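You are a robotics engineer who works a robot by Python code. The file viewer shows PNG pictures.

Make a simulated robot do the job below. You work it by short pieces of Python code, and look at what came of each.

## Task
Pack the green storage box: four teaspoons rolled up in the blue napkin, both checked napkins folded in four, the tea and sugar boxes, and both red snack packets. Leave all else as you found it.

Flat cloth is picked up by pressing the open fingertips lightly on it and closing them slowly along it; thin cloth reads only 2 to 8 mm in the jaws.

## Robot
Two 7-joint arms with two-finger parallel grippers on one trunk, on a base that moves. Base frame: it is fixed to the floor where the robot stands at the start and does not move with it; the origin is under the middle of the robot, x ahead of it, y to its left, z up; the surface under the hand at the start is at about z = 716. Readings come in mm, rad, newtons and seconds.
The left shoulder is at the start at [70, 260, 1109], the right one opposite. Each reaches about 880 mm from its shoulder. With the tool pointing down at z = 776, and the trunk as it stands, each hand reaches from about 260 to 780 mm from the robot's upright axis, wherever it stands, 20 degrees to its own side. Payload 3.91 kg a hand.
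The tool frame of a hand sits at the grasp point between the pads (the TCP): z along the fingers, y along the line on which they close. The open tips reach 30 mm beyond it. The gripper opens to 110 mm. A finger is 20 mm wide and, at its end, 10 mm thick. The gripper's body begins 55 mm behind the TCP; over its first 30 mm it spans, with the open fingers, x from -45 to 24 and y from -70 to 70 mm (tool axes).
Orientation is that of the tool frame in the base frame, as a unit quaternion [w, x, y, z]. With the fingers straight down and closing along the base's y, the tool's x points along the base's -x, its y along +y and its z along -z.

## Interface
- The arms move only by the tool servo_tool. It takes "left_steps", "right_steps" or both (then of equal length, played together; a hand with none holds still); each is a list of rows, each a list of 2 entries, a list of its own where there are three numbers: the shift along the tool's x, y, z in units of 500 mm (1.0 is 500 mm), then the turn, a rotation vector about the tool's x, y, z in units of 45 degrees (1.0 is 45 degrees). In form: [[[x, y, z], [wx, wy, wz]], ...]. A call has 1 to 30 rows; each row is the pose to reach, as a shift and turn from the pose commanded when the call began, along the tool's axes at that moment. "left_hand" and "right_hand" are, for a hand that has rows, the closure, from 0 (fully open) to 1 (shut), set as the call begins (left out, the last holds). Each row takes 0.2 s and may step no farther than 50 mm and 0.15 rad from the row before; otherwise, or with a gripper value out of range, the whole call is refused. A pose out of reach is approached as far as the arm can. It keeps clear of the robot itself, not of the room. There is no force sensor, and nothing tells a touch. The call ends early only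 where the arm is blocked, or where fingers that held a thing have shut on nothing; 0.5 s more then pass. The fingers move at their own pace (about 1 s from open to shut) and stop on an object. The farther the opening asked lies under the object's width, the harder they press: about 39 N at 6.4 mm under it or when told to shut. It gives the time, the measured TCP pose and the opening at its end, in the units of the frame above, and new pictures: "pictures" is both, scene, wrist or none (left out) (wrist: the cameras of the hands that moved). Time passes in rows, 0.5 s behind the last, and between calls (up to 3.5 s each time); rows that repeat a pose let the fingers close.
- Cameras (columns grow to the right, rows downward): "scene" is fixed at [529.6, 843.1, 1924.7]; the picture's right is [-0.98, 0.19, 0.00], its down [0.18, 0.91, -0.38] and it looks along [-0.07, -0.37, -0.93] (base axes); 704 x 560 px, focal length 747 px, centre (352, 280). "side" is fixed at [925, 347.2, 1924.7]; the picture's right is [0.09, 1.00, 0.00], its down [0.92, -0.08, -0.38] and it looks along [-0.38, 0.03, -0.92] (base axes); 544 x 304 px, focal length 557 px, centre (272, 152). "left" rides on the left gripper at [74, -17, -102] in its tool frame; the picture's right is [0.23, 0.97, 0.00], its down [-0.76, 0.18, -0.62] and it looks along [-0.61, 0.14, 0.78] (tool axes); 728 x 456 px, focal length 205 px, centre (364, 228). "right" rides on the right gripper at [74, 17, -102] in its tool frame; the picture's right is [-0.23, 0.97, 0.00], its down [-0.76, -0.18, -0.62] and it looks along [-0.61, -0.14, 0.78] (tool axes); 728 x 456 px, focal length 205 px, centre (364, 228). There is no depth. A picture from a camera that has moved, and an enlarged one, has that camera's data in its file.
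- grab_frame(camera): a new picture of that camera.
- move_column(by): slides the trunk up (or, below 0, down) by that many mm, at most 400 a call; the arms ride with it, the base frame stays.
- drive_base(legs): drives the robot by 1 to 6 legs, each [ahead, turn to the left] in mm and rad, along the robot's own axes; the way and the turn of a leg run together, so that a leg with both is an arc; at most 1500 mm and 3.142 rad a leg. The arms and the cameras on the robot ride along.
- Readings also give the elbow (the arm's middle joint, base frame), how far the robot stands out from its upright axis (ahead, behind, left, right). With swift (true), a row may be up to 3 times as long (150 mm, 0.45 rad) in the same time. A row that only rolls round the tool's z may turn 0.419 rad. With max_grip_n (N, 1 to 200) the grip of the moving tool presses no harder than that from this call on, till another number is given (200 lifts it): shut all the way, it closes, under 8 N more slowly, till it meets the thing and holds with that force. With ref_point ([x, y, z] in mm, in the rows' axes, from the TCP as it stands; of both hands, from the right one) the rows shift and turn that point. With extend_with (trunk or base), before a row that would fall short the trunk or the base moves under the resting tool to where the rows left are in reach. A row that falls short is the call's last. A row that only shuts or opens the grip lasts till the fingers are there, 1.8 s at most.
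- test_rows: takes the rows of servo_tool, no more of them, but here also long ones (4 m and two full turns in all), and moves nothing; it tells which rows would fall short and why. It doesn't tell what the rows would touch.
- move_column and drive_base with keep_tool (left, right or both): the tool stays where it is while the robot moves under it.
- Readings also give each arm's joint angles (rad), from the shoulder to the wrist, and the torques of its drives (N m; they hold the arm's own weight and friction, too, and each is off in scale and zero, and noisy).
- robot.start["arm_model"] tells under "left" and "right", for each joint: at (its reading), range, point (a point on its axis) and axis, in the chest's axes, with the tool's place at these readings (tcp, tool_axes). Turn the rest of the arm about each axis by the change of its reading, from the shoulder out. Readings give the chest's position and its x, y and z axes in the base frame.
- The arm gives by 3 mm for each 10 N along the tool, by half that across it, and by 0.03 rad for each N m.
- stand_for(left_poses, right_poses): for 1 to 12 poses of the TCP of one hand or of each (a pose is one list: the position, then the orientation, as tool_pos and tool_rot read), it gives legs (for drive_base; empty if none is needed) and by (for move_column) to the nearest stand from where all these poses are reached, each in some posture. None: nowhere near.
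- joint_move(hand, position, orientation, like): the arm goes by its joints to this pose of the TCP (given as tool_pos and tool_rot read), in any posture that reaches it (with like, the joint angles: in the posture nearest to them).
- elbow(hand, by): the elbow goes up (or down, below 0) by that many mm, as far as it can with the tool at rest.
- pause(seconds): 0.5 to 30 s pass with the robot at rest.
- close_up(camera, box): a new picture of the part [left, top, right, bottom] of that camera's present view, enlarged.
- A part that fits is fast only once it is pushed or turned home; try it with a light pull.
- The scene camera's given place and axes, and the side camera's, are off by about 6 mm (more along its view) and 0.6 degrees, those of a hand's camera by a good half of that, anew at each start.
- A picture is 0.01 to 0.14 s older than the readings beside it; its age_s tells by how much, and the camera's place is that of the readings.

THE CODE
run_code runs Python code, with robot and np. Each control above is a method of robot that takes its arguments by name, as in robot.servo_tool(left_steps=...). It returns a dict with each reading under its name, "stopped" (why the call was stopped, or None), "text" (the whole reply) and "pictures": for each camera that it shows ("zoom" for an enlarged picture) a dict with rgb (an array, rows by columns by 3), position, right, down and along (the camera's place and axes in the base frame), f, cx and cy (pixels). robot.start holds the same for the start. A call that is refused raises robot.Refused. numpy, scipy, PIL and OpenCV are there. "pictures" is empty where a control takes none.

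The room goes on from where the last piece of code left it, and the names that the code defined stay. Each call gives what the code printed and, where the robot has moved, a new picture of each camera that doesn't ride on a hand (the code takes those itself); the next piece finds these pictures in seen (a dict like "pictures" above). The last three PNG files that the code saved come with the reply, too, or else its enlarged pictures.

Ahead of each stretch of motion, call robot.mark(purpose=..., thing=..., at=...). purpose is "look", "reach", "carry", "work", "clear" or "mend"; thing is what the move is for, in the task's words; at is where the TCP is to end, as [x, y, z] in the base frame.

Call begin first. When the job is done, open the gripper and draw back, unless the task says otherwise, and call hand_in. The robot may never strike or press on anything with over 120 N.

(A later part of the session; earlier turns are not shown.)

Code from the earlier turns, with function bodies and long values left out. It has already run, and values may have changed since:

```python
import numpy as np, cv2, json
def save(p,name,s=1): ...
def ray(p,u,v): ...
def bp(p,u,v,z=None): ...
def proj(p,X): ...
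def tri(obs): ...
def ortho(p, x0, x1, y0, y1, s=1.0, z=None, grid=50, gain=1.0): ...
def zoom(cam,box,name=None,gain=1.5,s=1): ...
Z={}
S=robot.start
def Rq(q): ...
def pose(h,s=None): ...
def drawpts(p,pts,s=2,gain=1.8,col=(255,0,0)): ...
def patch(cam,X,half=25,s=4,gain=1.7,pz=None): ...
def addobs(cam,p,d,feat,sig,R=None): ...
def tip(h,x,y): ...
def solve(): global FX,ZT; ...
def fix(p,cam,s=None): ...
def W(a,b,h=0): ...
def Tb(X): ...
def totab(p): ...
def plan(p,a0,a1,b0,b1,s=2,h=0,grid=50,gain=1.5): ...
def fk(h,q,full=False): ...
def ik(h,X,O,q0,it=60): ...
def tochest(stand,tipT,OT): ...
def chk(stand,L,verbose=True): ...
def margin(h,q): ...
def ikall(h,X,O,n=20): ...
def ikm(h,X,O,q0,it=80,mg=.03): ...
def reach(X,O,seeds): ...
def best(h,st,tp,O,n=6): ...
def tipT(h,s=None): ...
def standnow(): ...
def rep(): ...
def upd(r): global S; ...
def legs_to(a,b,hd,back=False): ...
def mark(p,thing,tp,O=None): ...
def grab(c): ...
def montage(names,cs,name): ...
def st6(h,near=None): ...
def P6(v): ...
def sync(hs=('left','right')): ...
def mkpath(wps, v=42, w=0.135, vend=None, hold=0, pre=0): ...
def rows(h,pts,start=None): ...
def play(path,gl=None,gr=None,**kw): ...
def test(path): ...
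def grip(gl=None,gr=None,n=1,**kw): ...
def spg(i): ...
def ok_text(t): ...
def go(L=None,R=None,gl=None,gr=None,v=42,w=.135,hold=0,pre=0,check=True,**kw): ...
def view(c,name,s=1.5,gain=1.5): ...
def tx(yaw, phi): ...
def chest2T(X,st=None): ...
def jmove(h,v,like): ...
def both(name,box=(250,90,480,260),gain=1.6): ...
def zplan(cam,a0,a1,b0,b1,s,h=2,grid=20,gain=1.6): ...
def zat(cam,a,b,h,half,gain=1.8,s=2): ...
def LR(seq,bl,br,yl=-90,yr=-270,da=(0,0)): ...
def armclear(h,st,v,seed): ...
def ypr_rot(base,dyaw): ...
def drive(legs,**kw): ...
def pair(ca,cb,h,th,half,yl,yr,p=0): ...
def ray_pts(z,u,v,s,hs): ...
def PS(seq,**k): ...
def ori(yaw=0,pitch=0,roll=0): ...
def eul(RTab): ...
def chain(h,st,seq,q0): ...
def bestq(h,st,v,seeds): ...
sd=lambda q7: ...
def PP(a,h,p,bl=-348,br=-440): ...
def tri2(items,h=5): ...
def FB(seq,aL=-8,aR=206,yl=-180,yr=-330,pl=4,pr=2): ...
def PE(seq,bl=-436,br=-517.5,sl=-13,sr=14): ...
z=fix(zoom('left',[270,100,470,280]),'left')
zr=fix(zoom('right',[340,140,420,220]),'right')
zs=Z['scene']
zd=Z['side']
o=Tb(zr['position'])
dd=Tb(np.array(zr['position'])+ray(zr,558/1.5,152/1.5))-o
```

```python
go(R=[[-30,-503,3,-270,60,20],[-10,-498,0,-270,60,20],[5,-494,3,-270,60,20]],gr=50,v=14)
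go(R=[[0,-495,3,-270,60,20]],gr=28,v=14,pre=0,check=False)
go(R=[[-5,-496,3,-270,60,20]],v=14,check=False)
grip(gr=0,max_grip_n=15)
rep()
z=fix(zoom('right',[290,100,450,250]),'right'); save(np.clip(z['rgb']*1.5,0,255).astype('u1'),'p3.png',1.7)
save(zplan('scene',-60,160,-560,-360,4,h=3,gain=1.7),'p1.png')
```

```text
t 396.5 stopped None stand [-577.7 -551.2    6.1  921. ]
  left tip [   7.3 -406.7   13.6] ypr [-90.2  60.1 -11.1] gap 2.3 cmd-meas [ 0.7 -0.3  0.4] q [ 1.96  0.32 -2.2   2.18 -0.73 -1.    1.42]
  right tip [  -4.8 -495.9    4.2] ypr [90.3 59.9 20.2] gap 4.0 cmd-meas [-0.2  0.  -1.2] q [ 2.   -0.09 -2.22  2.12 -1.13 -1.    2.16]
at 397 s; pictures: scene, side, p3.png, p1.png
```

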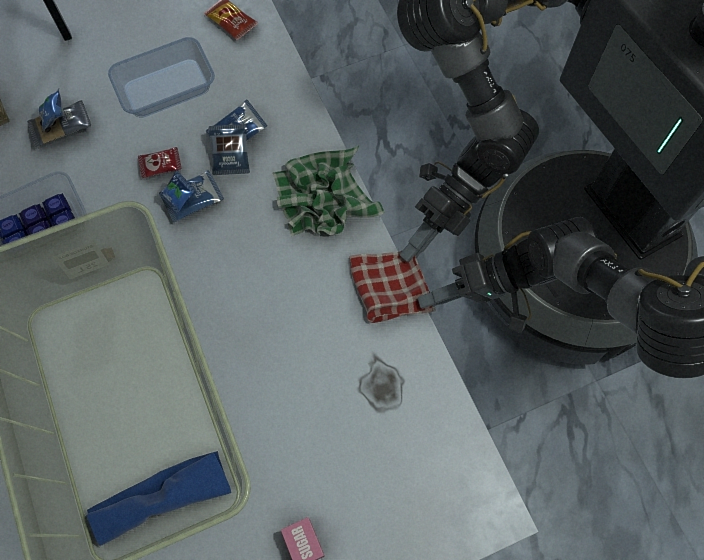

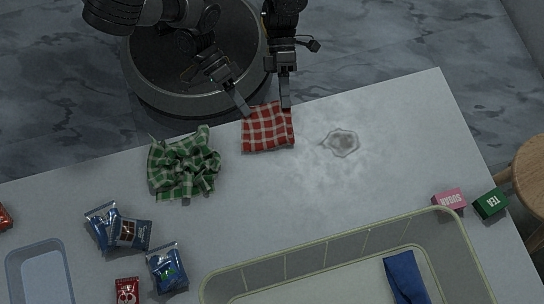

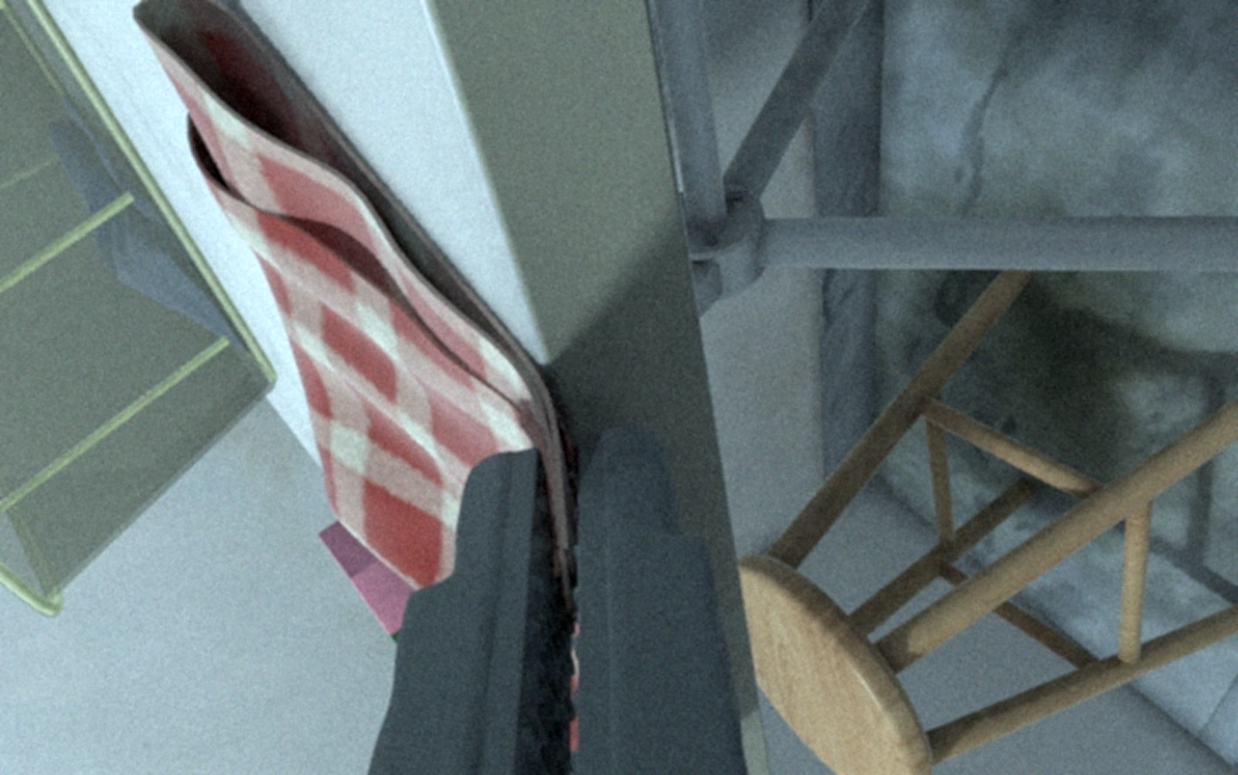

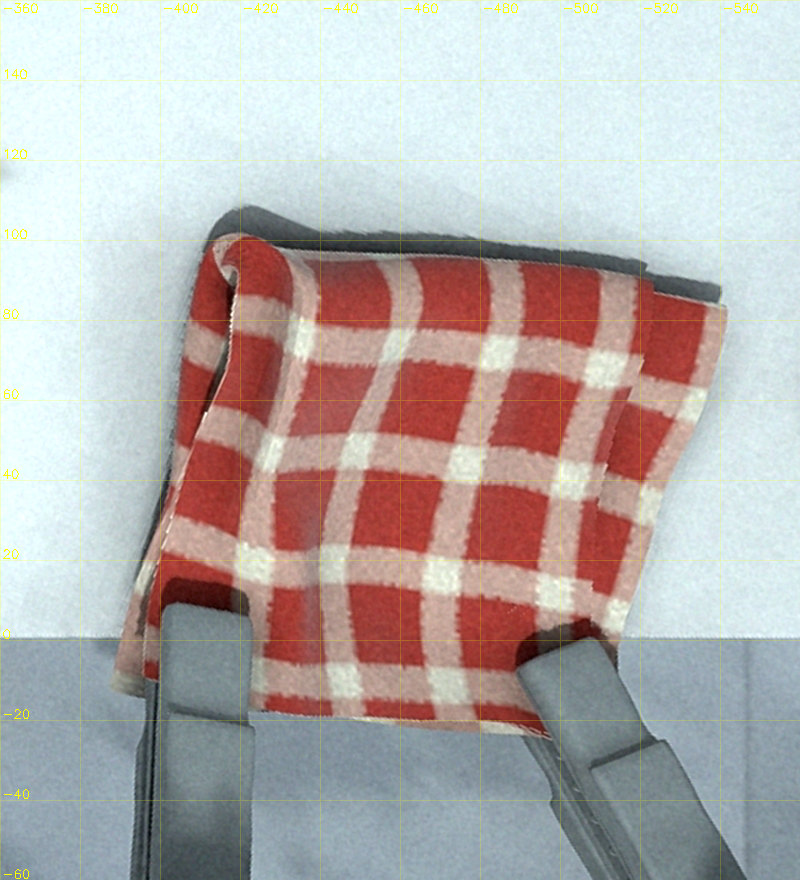

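```python
go(L=[[-4,-407,14,-90,60,-11]],R=[[-15,-496,4,-270,60,20]],v=12)
grip(gl=14)
mark('reach','red checked napkin',(-4,-405,3))
go(L=[[-26,-403,17,-90,60,-11],[-42,-399,17,-90,60,-11]],v=18)
grip(gl=50)
rep()
z=fix(zoom('left',[270,100,470,280]),'left'); save(np.clip(z['rgb']*1.5,0,255).astype('u1'),'p2.png',1.5)
save(zplan('scene',-60,160,-560,-360,4,h=3,gain=1.7),'p1.png')
```

```text
t 401.2 stopped None stand [-577.4 -551.1    6.1  921.1]
  left tip [ -42.1 -398.9   16.5] ypr [-90.2  60.  -11.2] gap 50.3 cmd-meas [ 0.  -0.2  0.5] q [ 2.02  0.21 -2.24  2.37 -1.05 -1.1   1.88]
  right tip [ -15.5 -496.6    3.8] ypr [90.2 60.1 20.2] gap 3.6 cmd-meas [0.5 0.8 0.3] q [ 2.   -0.13 -2.23  2.15 -1.21 -1.    2.29]
at 401 s; pictures: scene, side, p2.png, p1.png
```

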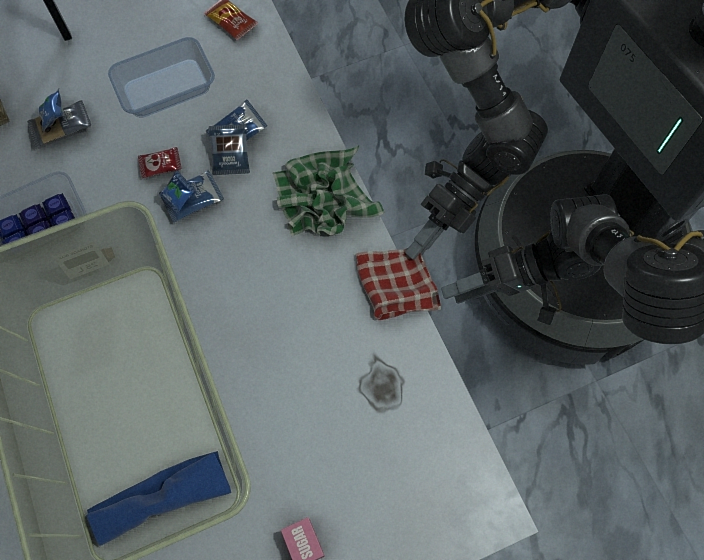

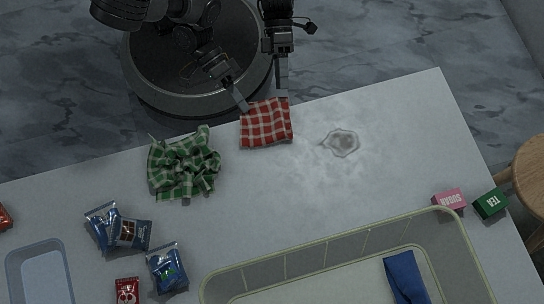

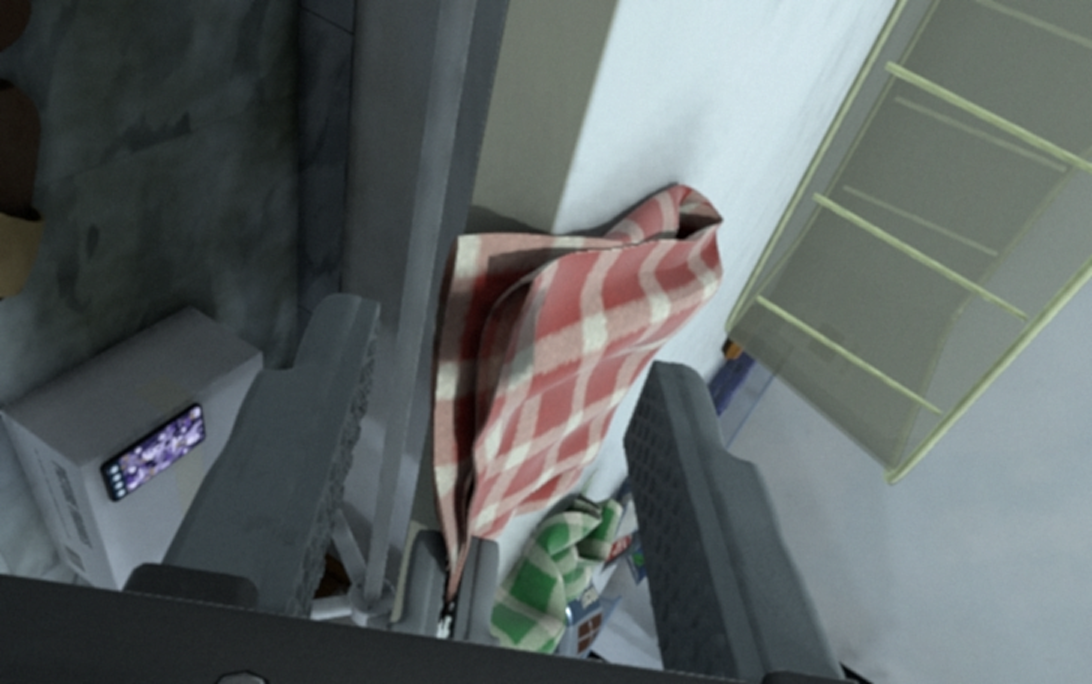

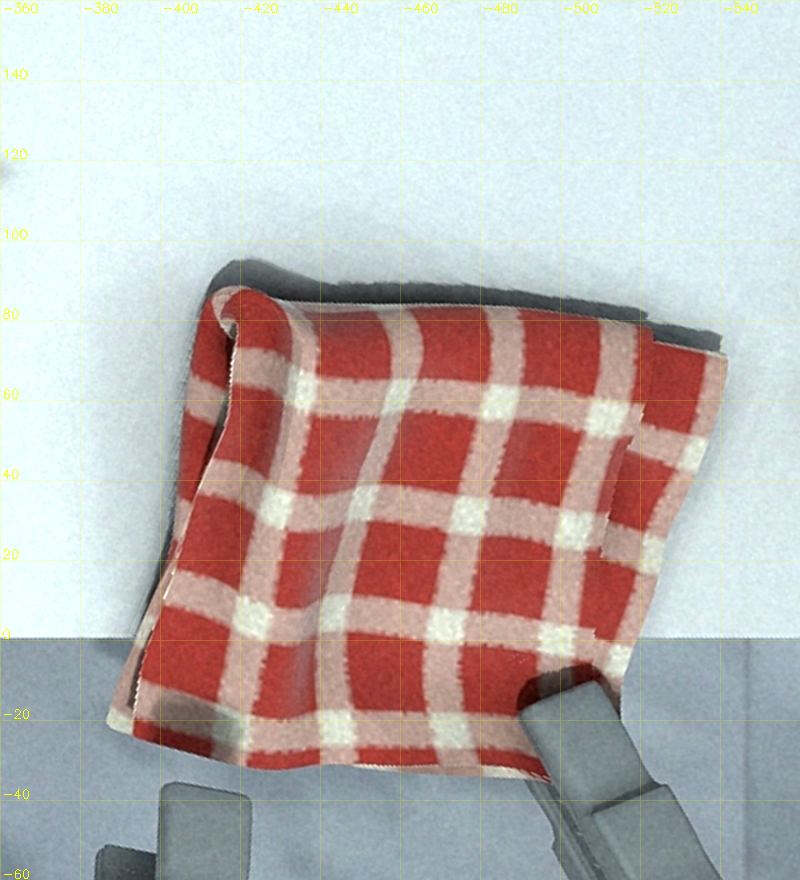

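```python
go(L=[[-30,-401,4,-90,60,-11],[-10,-405,1,-90,60,-11],[-3,-406,3,-90,60,-11]],v=16)
go(L=[[-5,-406,3,-90,60,-11]],gl=0,v=10,check=False,max_grip_n=15,hold=4)
rep()
mark('carry','red checked napkin',(610,-348,110))
go(L=[[-8,-405.5,25,-90,57,-11],[0,-405,70,-90,50,-11],[10,-405,115,-90,42,-11]],R=[[-15,-495.5,25,-270,57,19],[-3,-495,70,-270,50,17],[10,-495,115,-270,42,15]],v=[14,22,26])
rep()
z=fix(zoom('left',[250,60,480,280]),'left'); save(np.clip(z['rgb']*1.5,0,255).astype('u1'),'p2.png',1.3)
z=fix(zoom('right',[250,60,480,280]),'right'); save(np.clip(z['rgb']*1.5,0,255).astype('u1'),'p3.png',1.3)
save(zat('side',20,-450,70,100,1.8,1.8),'p1.png')
```

```text
t 403.9 stopped None stand [-577.4 -551.1    6.1  921.1]
  left tip [  -4.9 -405.7    2.3] ypr [-90.3  59.9 -11.1] gap 27.1 cmd-meas [-0.1 -0.3  0.6] q [ 1.88  0.35 -2.12  2.22 -0.84 -1.06  1.44]
  right tip [ -15.5 -496.6    3.8] ypr [90.2 60.1 20.2] gap 3.6 cmd-meas [0.5 0.8 0.3] q [ 2.   -0.13 -2.23  2.15 -1.21 -1.    2.29]
t 405.9 stopped None stand [-577.3 -551.2    6.1  920.1]
  left tip [   9.9 -404.5  114.4] ypr [-90.   42.3 -11. ] gap 3.4 cmd-meas [ 0.2 -0.5  0.7] q [ 2.2   0.39 -1.97  2.03 -0.94 -0.27  1.46]
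  right tip [   9.8 -494.8  115.2] ypr [90.  41.7 15. ] gap 3.4 cmd-meas [ 0.1 -0.2 -0.3] q [ 2.23  0.11 -1.96  1.93 -1.03 -0.26  1.83]
at 407 s; pictures: scene, side, p2.png, p3.png, p1.png
```

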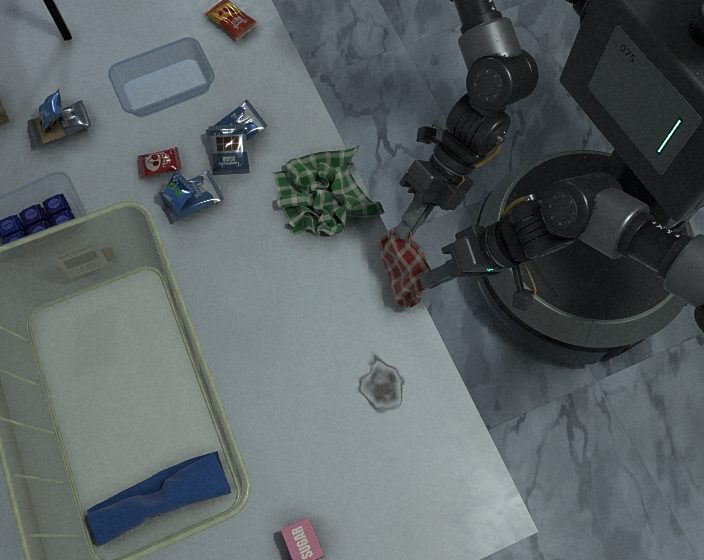

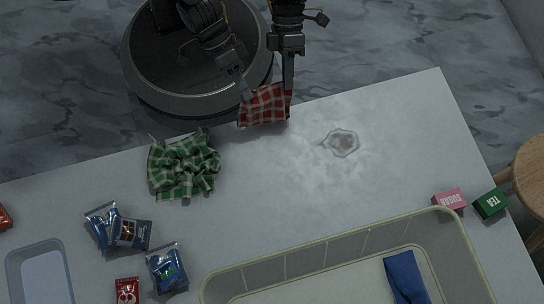

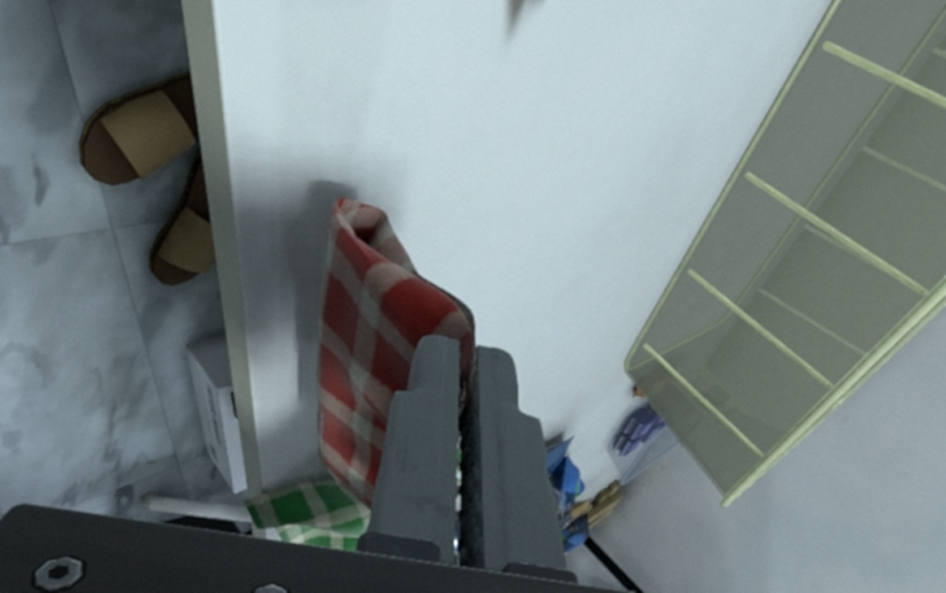

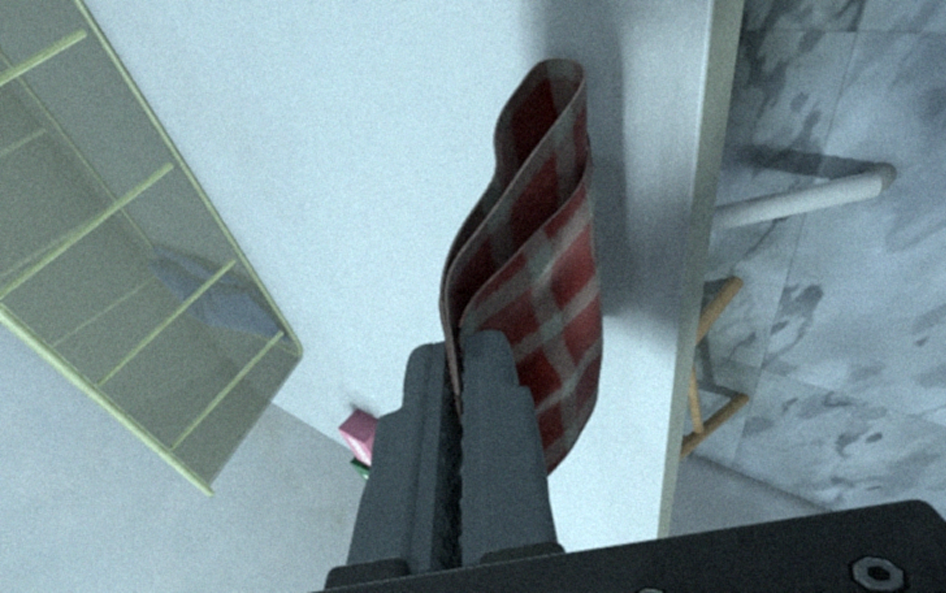

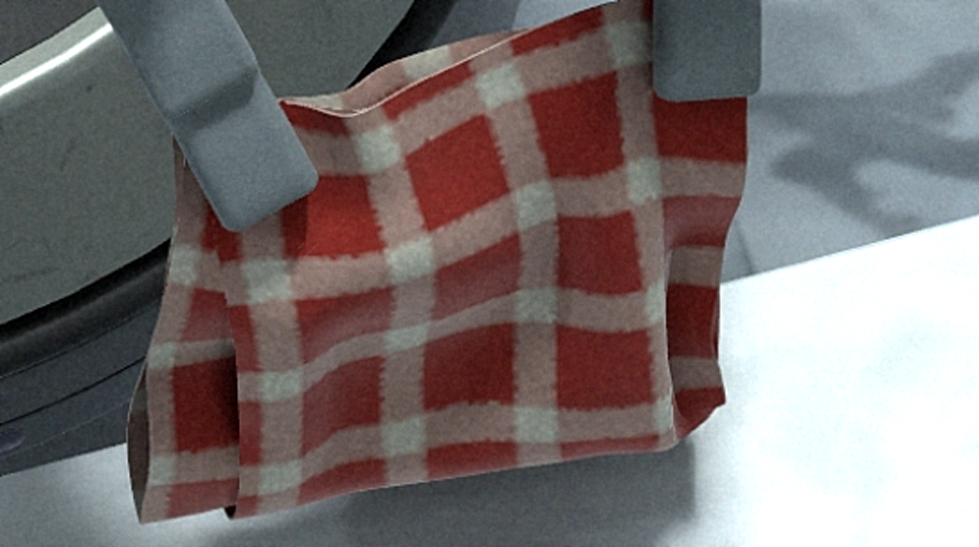

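```python
upd(robot.move_column(by=185)); sync()
drive([[440,float(np.radians(2))]])
def PB(seq,bl=-349,br=-439,sl=-11,sr=15):
    return dict(L=[[a,bl,h,-90,p,sl] for a,h,p in seq],R=[[a,br,h,-270,p,sr] for a,h,p in seq])
seq=[(530,262,42),(580,175,42),(590,108,42)]
go(**PB(seq+[(565,75,38),(535,42,28),(515,14,20)]),check='only')
qL=np.array(S['left_joint angles']);qR=np.array(S['right_joint angles']); st=standnow()
for a,h,p in [(590,108,42),(565,75,38),(535,42,28),(515,14,20),(515,14,23)]:
    print(a,h,p,armclear('left',st,[a,-349,h,-90,p,-11],qL)[1:4],armclear('right',st,[a,-439,h,-270,p,15],qR)[1:4])
```

```text
t 413.5 stopped None stand [-134.9 -498.6    7.5 1105.3]
  left tip [ 448.5 -337.6  299. ] ypr [-89.   42.1  -9.9] gap 3.4 cmd-meas [-0. -0.  0.] q [ 2.2   0.39 -1.97  2.02 -0.94 -0.26  1.45]
  right tip [ 449.9 -428.1  299. ] ypr [91.2 41.3 15.8] gap 3.4 cmd-meas [ 0. -0.  0.] q [ 2.23  0.11 -1.96  1.94 -1.03 -0.26  1.84]
11 every row is in reach
590 108 42 (np.float64(0.0), 'rimdist', 117) (np.float64(0.0), 'rimdist', 117)
565 75 38 (np.float64(0.0), 'rimdist', 91) (np.float64(0.0), 'rimdist', 91)
535 42 28 (np.float64(0.0), 'rimdist', 82) (np.float64(0.0), 'rimdist', 82)
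515 14 20 (np.float64(0.0), 'rimdist', 80) (np.float64(0.0), 'rimdist', 80)
515 14 23 (np.float64(0.0), 'rimdist', 69) (np.float64(0.0), 'rimdist', 69)
at 413 s; pictures: scene, side
```

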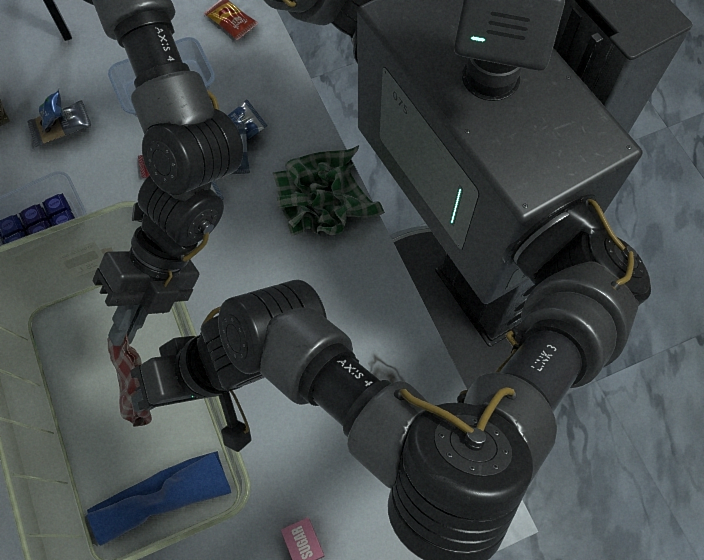

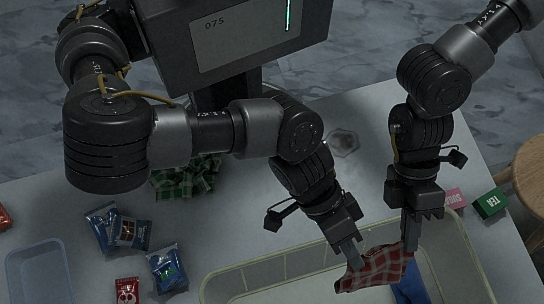

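```python
Bk=dict(bl=-342,br=-432.3)
go(**PB([(530,262,42),(585,175,42),(598,104,42),(580,72,38),(552,38,31),(533,15,25)],**Bk),v=[36,34,26,18,16,12])
rep()
z=fix(zoom('left',[250,20,560,280]),'left'); save(np.clip(z['rgb']*1.5,0,255).astype('u1'),'p2.png',1.3)
z=fix(zoom('right',[170,20,480,280]),'right'); save(np.clip(z['rgb']*1.5,0,255).astype('u1'),'p3.png',1.3)
save(zplan('scene',470,660,-500,-290,4.5,h=8,gain=1.7),'p1.png')
```

```text
t 417.5 stopped None stand [-136.  -498.9    7.5 1105.2]
  left tip [ 532.3 -342.5   16.1] ypr [-89.9  25.1 -10.8] gap 3.7 cmd-meas [ 0.7  0.6 -1.1] q [ 1.62  0.19 -2.14  1.32 -0.65 -0.1   1.01]
  right tip [ 532.8 -432.3   16.2] ypr [89.9 25.1 14.9] gap 3.4 cmd-meas [ 0.3 -0.1 -1.2] q [ 1.6   0.09 -2.1   1.32 -0.73 -0.22  1.33]
at 418 s; pictures: scene, side, p2.png, p3.png, p1.png
```

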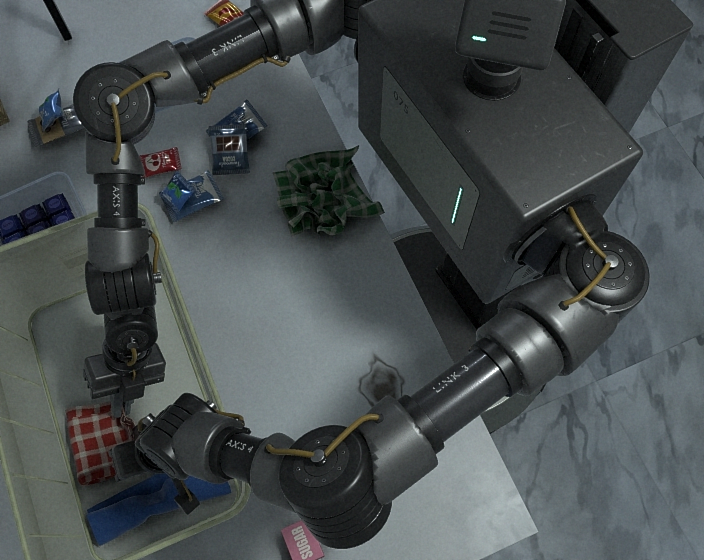

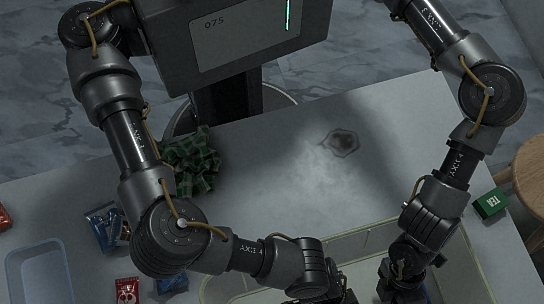

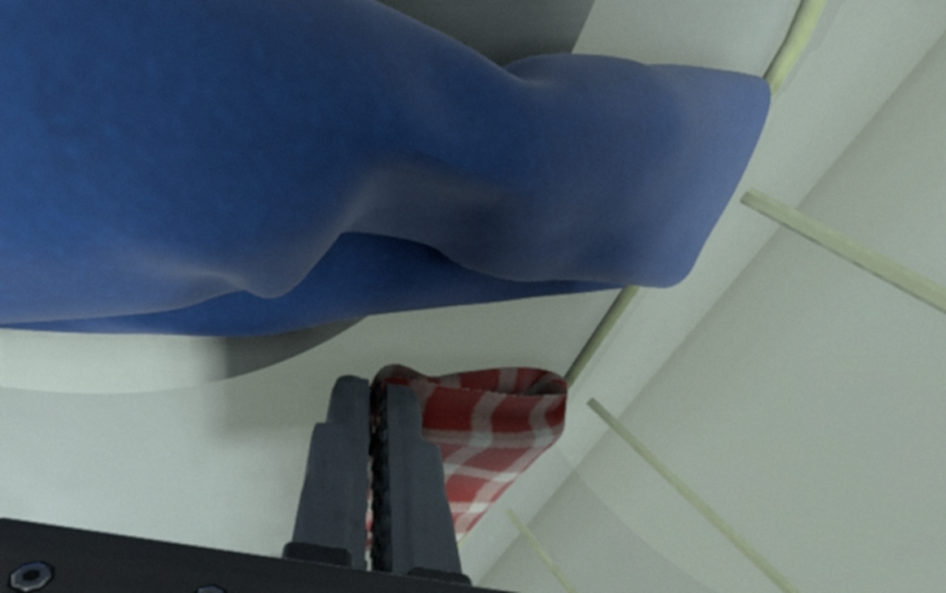

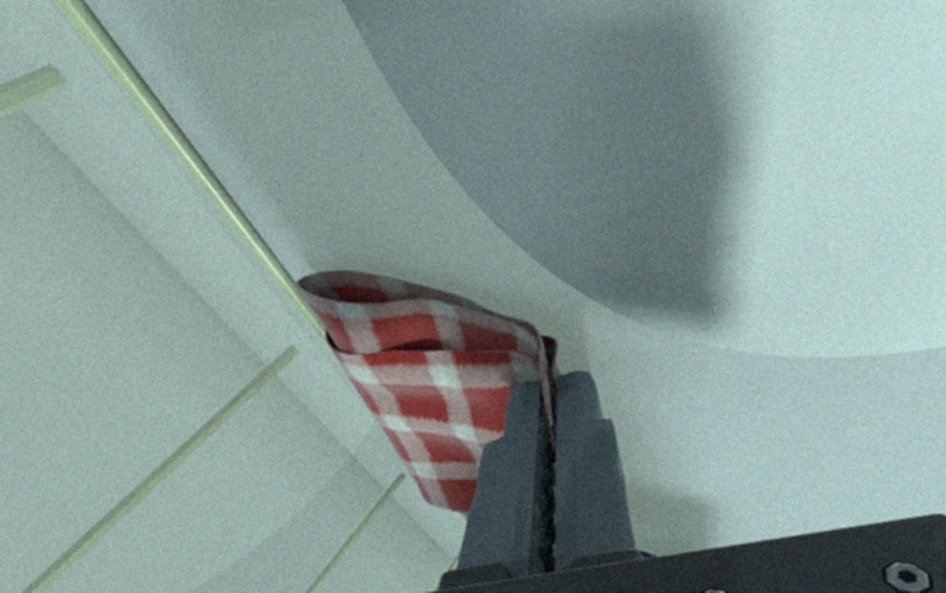

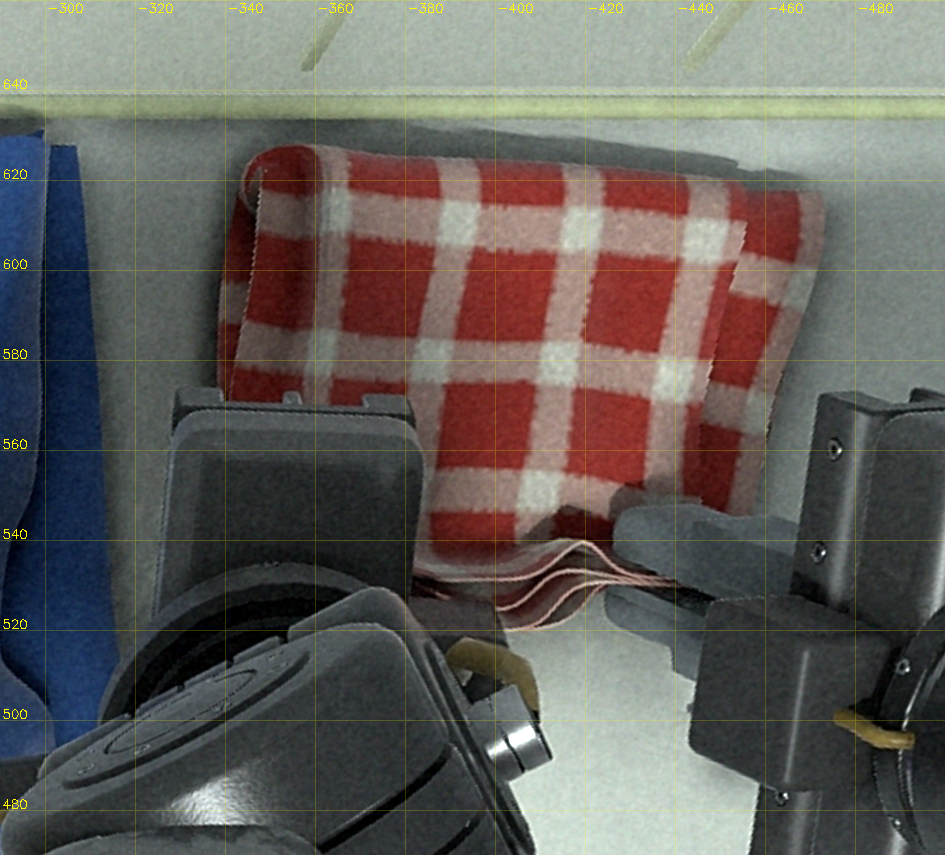

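```python
mark('clear','red checked napkin',(480,-342,230))
go(**PB([(533,18,25)],**Bk),gl=18,gr=18,hold=1,check=False)
go(**PB([(520,18,21),(506,24,17),(504,90,15),(490,230,15)],**Bk),v=[9,10,28,40])
rep()
save(zplan('scene',470,660,-500,-290,4.5,h=8,gain=1.7),'p1.png')
save(zplan('right',470,660,-500,-290,4.5,h=8,gain=1.5),'p2.png')
view('right','r.png',1.4,1.3)
```

```text
t 421.0 stopped None stand [-135.4 -498.6    7.5 1105.3]
  left tip [ 489.5 -341.7  231. ] ypr [-89.9  15.3 -10.9] gap 17.8 cmd-meas [ 0.7 -0.3 -1. ] q [ 2.01  0.23 -1.98  1.44 -1.02  0.31  1.14]
  right tip [ 489.4 -432.8  230.5] ypr [89.8 15.1 15.1] gap 18.4 cmd-meas [ 0.7  0.5 -0.5] q [ 2.    0.14 -1.92  1.46 -1.03  0.22  1.5 ]
at 421 s; pictures: scene, side, p1.png, p2.png, r.png
```

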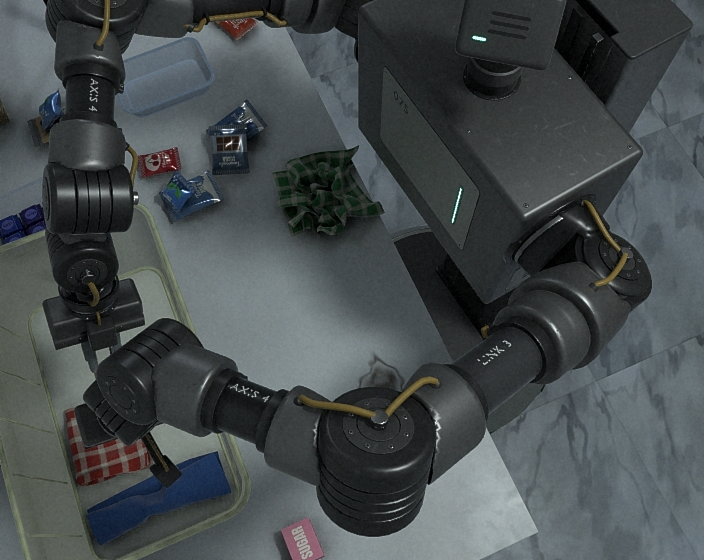

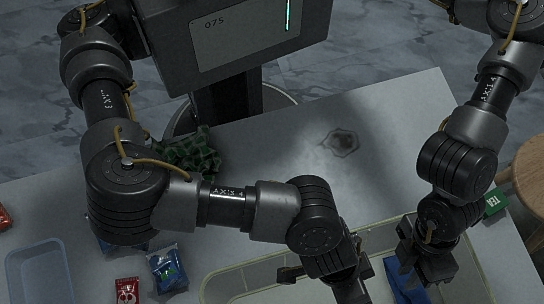

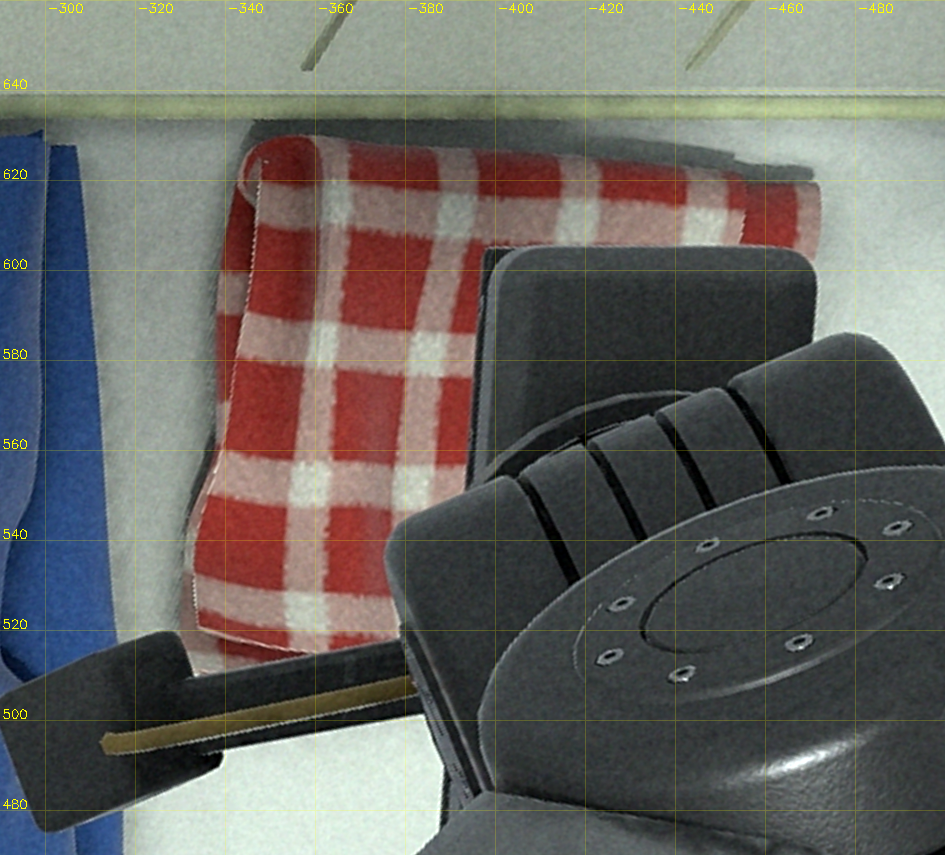

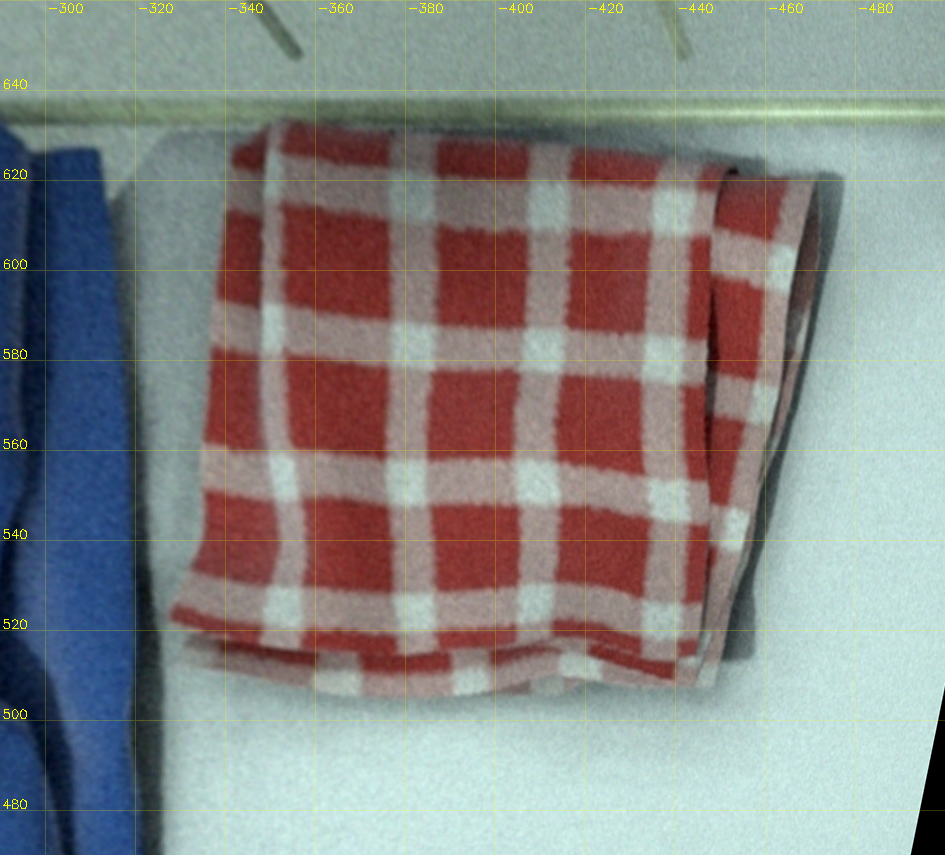

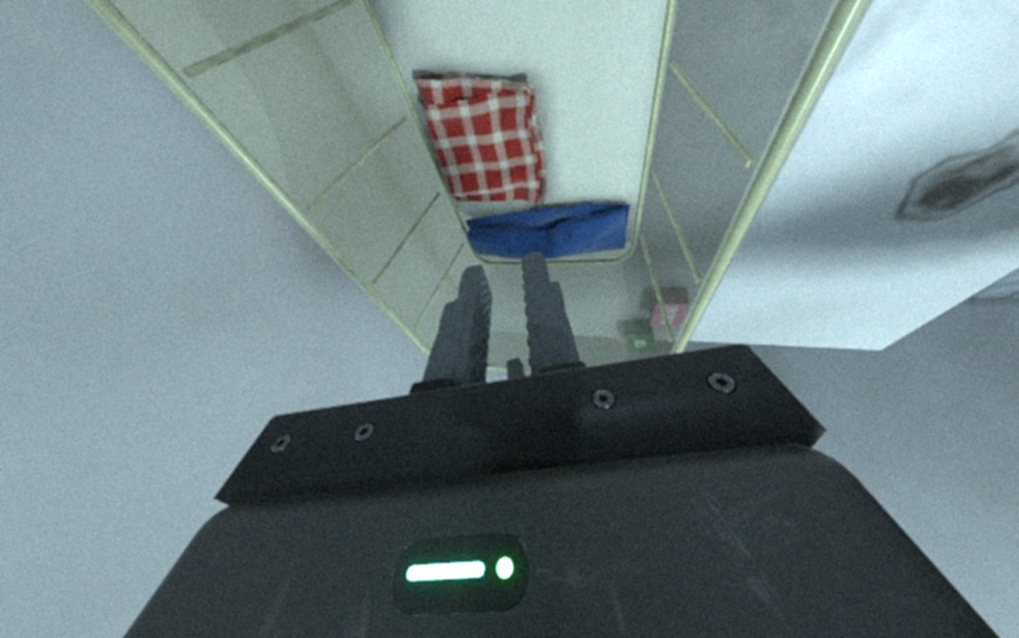

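```python
def camat(h,v):
    p=grab(h); X,O=pose(h); X2,O2=P6(np.array(v,float)); q=dict(p)
    q['position']=X2+O2@O.T@(np.array(p['position'])-X)
    for k in('right','down','along'): q[k]=O2@O.T@np.array(p[k])
    return q
q=camat('left',[27.8,-412.1,49.6,-90,52,-11.8])
for nm,u,v,z in [('slip1 heel',250,180,10),('slip1 toe',335,120,10),('slip2 a',310,243,10),('slip2 b',333,163,10),('box',328,282,150),('box',365,355,150),('box floor',345,335,0)]:
    print(nm,Tb(bp(q,u/1.4,v/1.4,z)).round(0))
q=camat('left',[-35.9,-429.7,16.2,-90,61.9,-11.1])
for nm,u,v,z in [('slip1',215,185,10),('slip1',300,115,10),('slip2',288,250,10),('box top',305,288,200),('box top',380,250,200),('box top',405,265,200),('box top',305,288,300),('box top',380,250,300)]:
    print(nm,Tb(bp(q,u/1.4,v/1.4,z)).round(0))
save(zplan('scene',-60,420,-940,-540,2.4,h=8,gain=2.0),'p1.png')
save(zplan('scene',-50,190,-790,-560,4.4,h=8,gain=2.4),'p2.png')
```

```text
slip1 heel [ 102. -740. -705.]
slip1 toe [ 320. -637. -705.]
slip2 a [ 173. -945. -705.]
slip2 b [ 292. -735. -705.]
box [ 139. -974. -565.]
box [  178. -1412.  -565.]
box floor [  179. -1435.  -715.]
slip1 [ 101. -737. -705.]
slip1 [ 318. -637. -705.]
slip2 [ 179. -947. -705.]
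box top [  99. -906. -515.]
box top [ 327. -916. -515.]
box top [  420. -1030.  -515.]
box top [  57. -805. -415.]
box top [ 245. -813. -415.]
at 421 s; pictures: p1.png, p2.png
```

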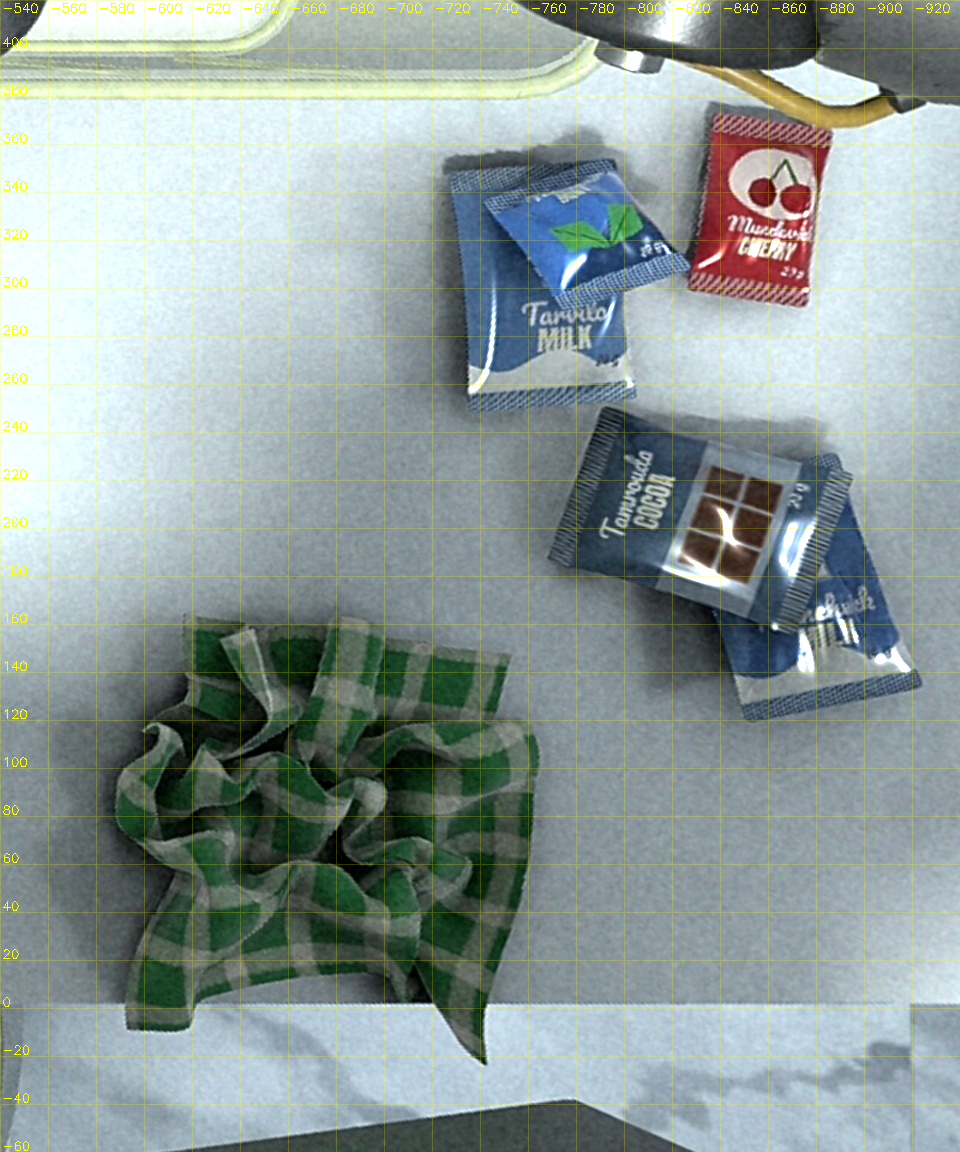

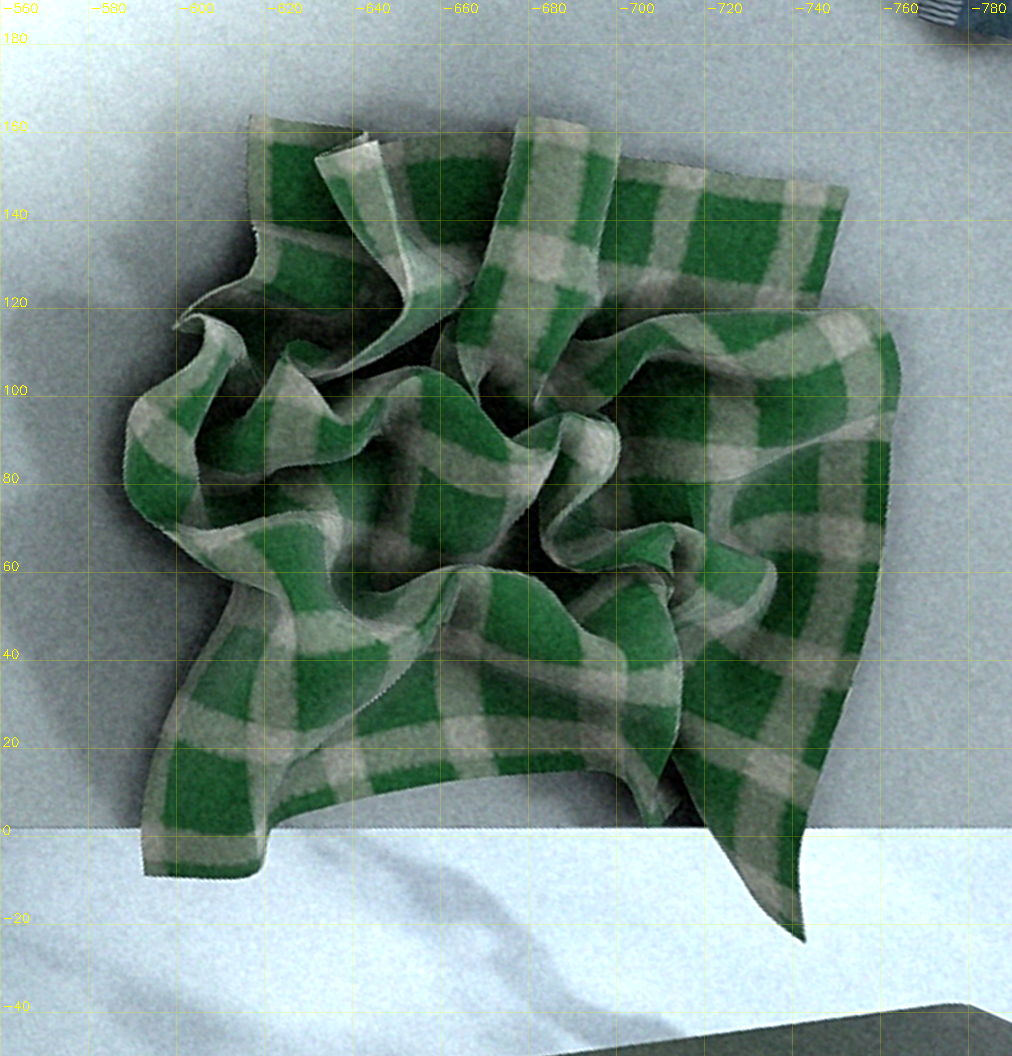

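```python
q=camat('left',[-35.9,-429.7,16.2,-90,61.9,-11.1])
SL=np.array([Tb(bp(q,u/1.4,v/1.4,8))[:2] for u,v in [(207,160),(209,182),(226,197),(250,190),(222,145),(245,135),(265,122),(290,110)]]); print(SL.round(0))
for c in [(-135,-499),(-135,-520),(-135,-540),(-160,-560)]: print(c,np.linalg.norm(SL-c,axis=1).min().round(0))
mark('reach','green checked napkin',(-40,-600,30))
drive([[-225,float(np.radians(11))],[-225,float(np.radians(-28))]])
save(zat('scene',10,-668,15,110,2.2,1.7),'p1.png'); zs=Z['scene']
save(zat('side',10,-668,15,120,2.2,2.2),'p2.png'); zd=Z['side']
```

```text
[[ 111. -691.]
 [  95. -730.]
 [ 109. -767.]
 [ 157. -767.]
 [ 146. -670.]
 [ 193. -659.]
 [ 240. -642.]
 [ 300. -626.]]
(-135, -499) 311.0
(-135, -520) 299.0
(-135, -540) 288.0
(-160, -560) 300.0
t 424.8 stopped None stand [-575.3 -567.3   -9.9 1105.5]
  left tip [  67.9 -605.   230.1] ypr [-107.4   11.1  -14.9] gap 17.8 cmd-meas [0. 0. 0.] q [ 2.02  0.23 -2.    1.44 -1.    0.33  1.15]
  right tip [  41.3 -691.6  230.3] ypr [72.6 18.9  9.9] gap 18.4 cmd-meas [0. 0. 0.] q [ 2.    0.14 -1.92  1.46 -1.03  0.22  1.5 ]
at 425 s; pictures: scene, side, p1.png, p2.png
```

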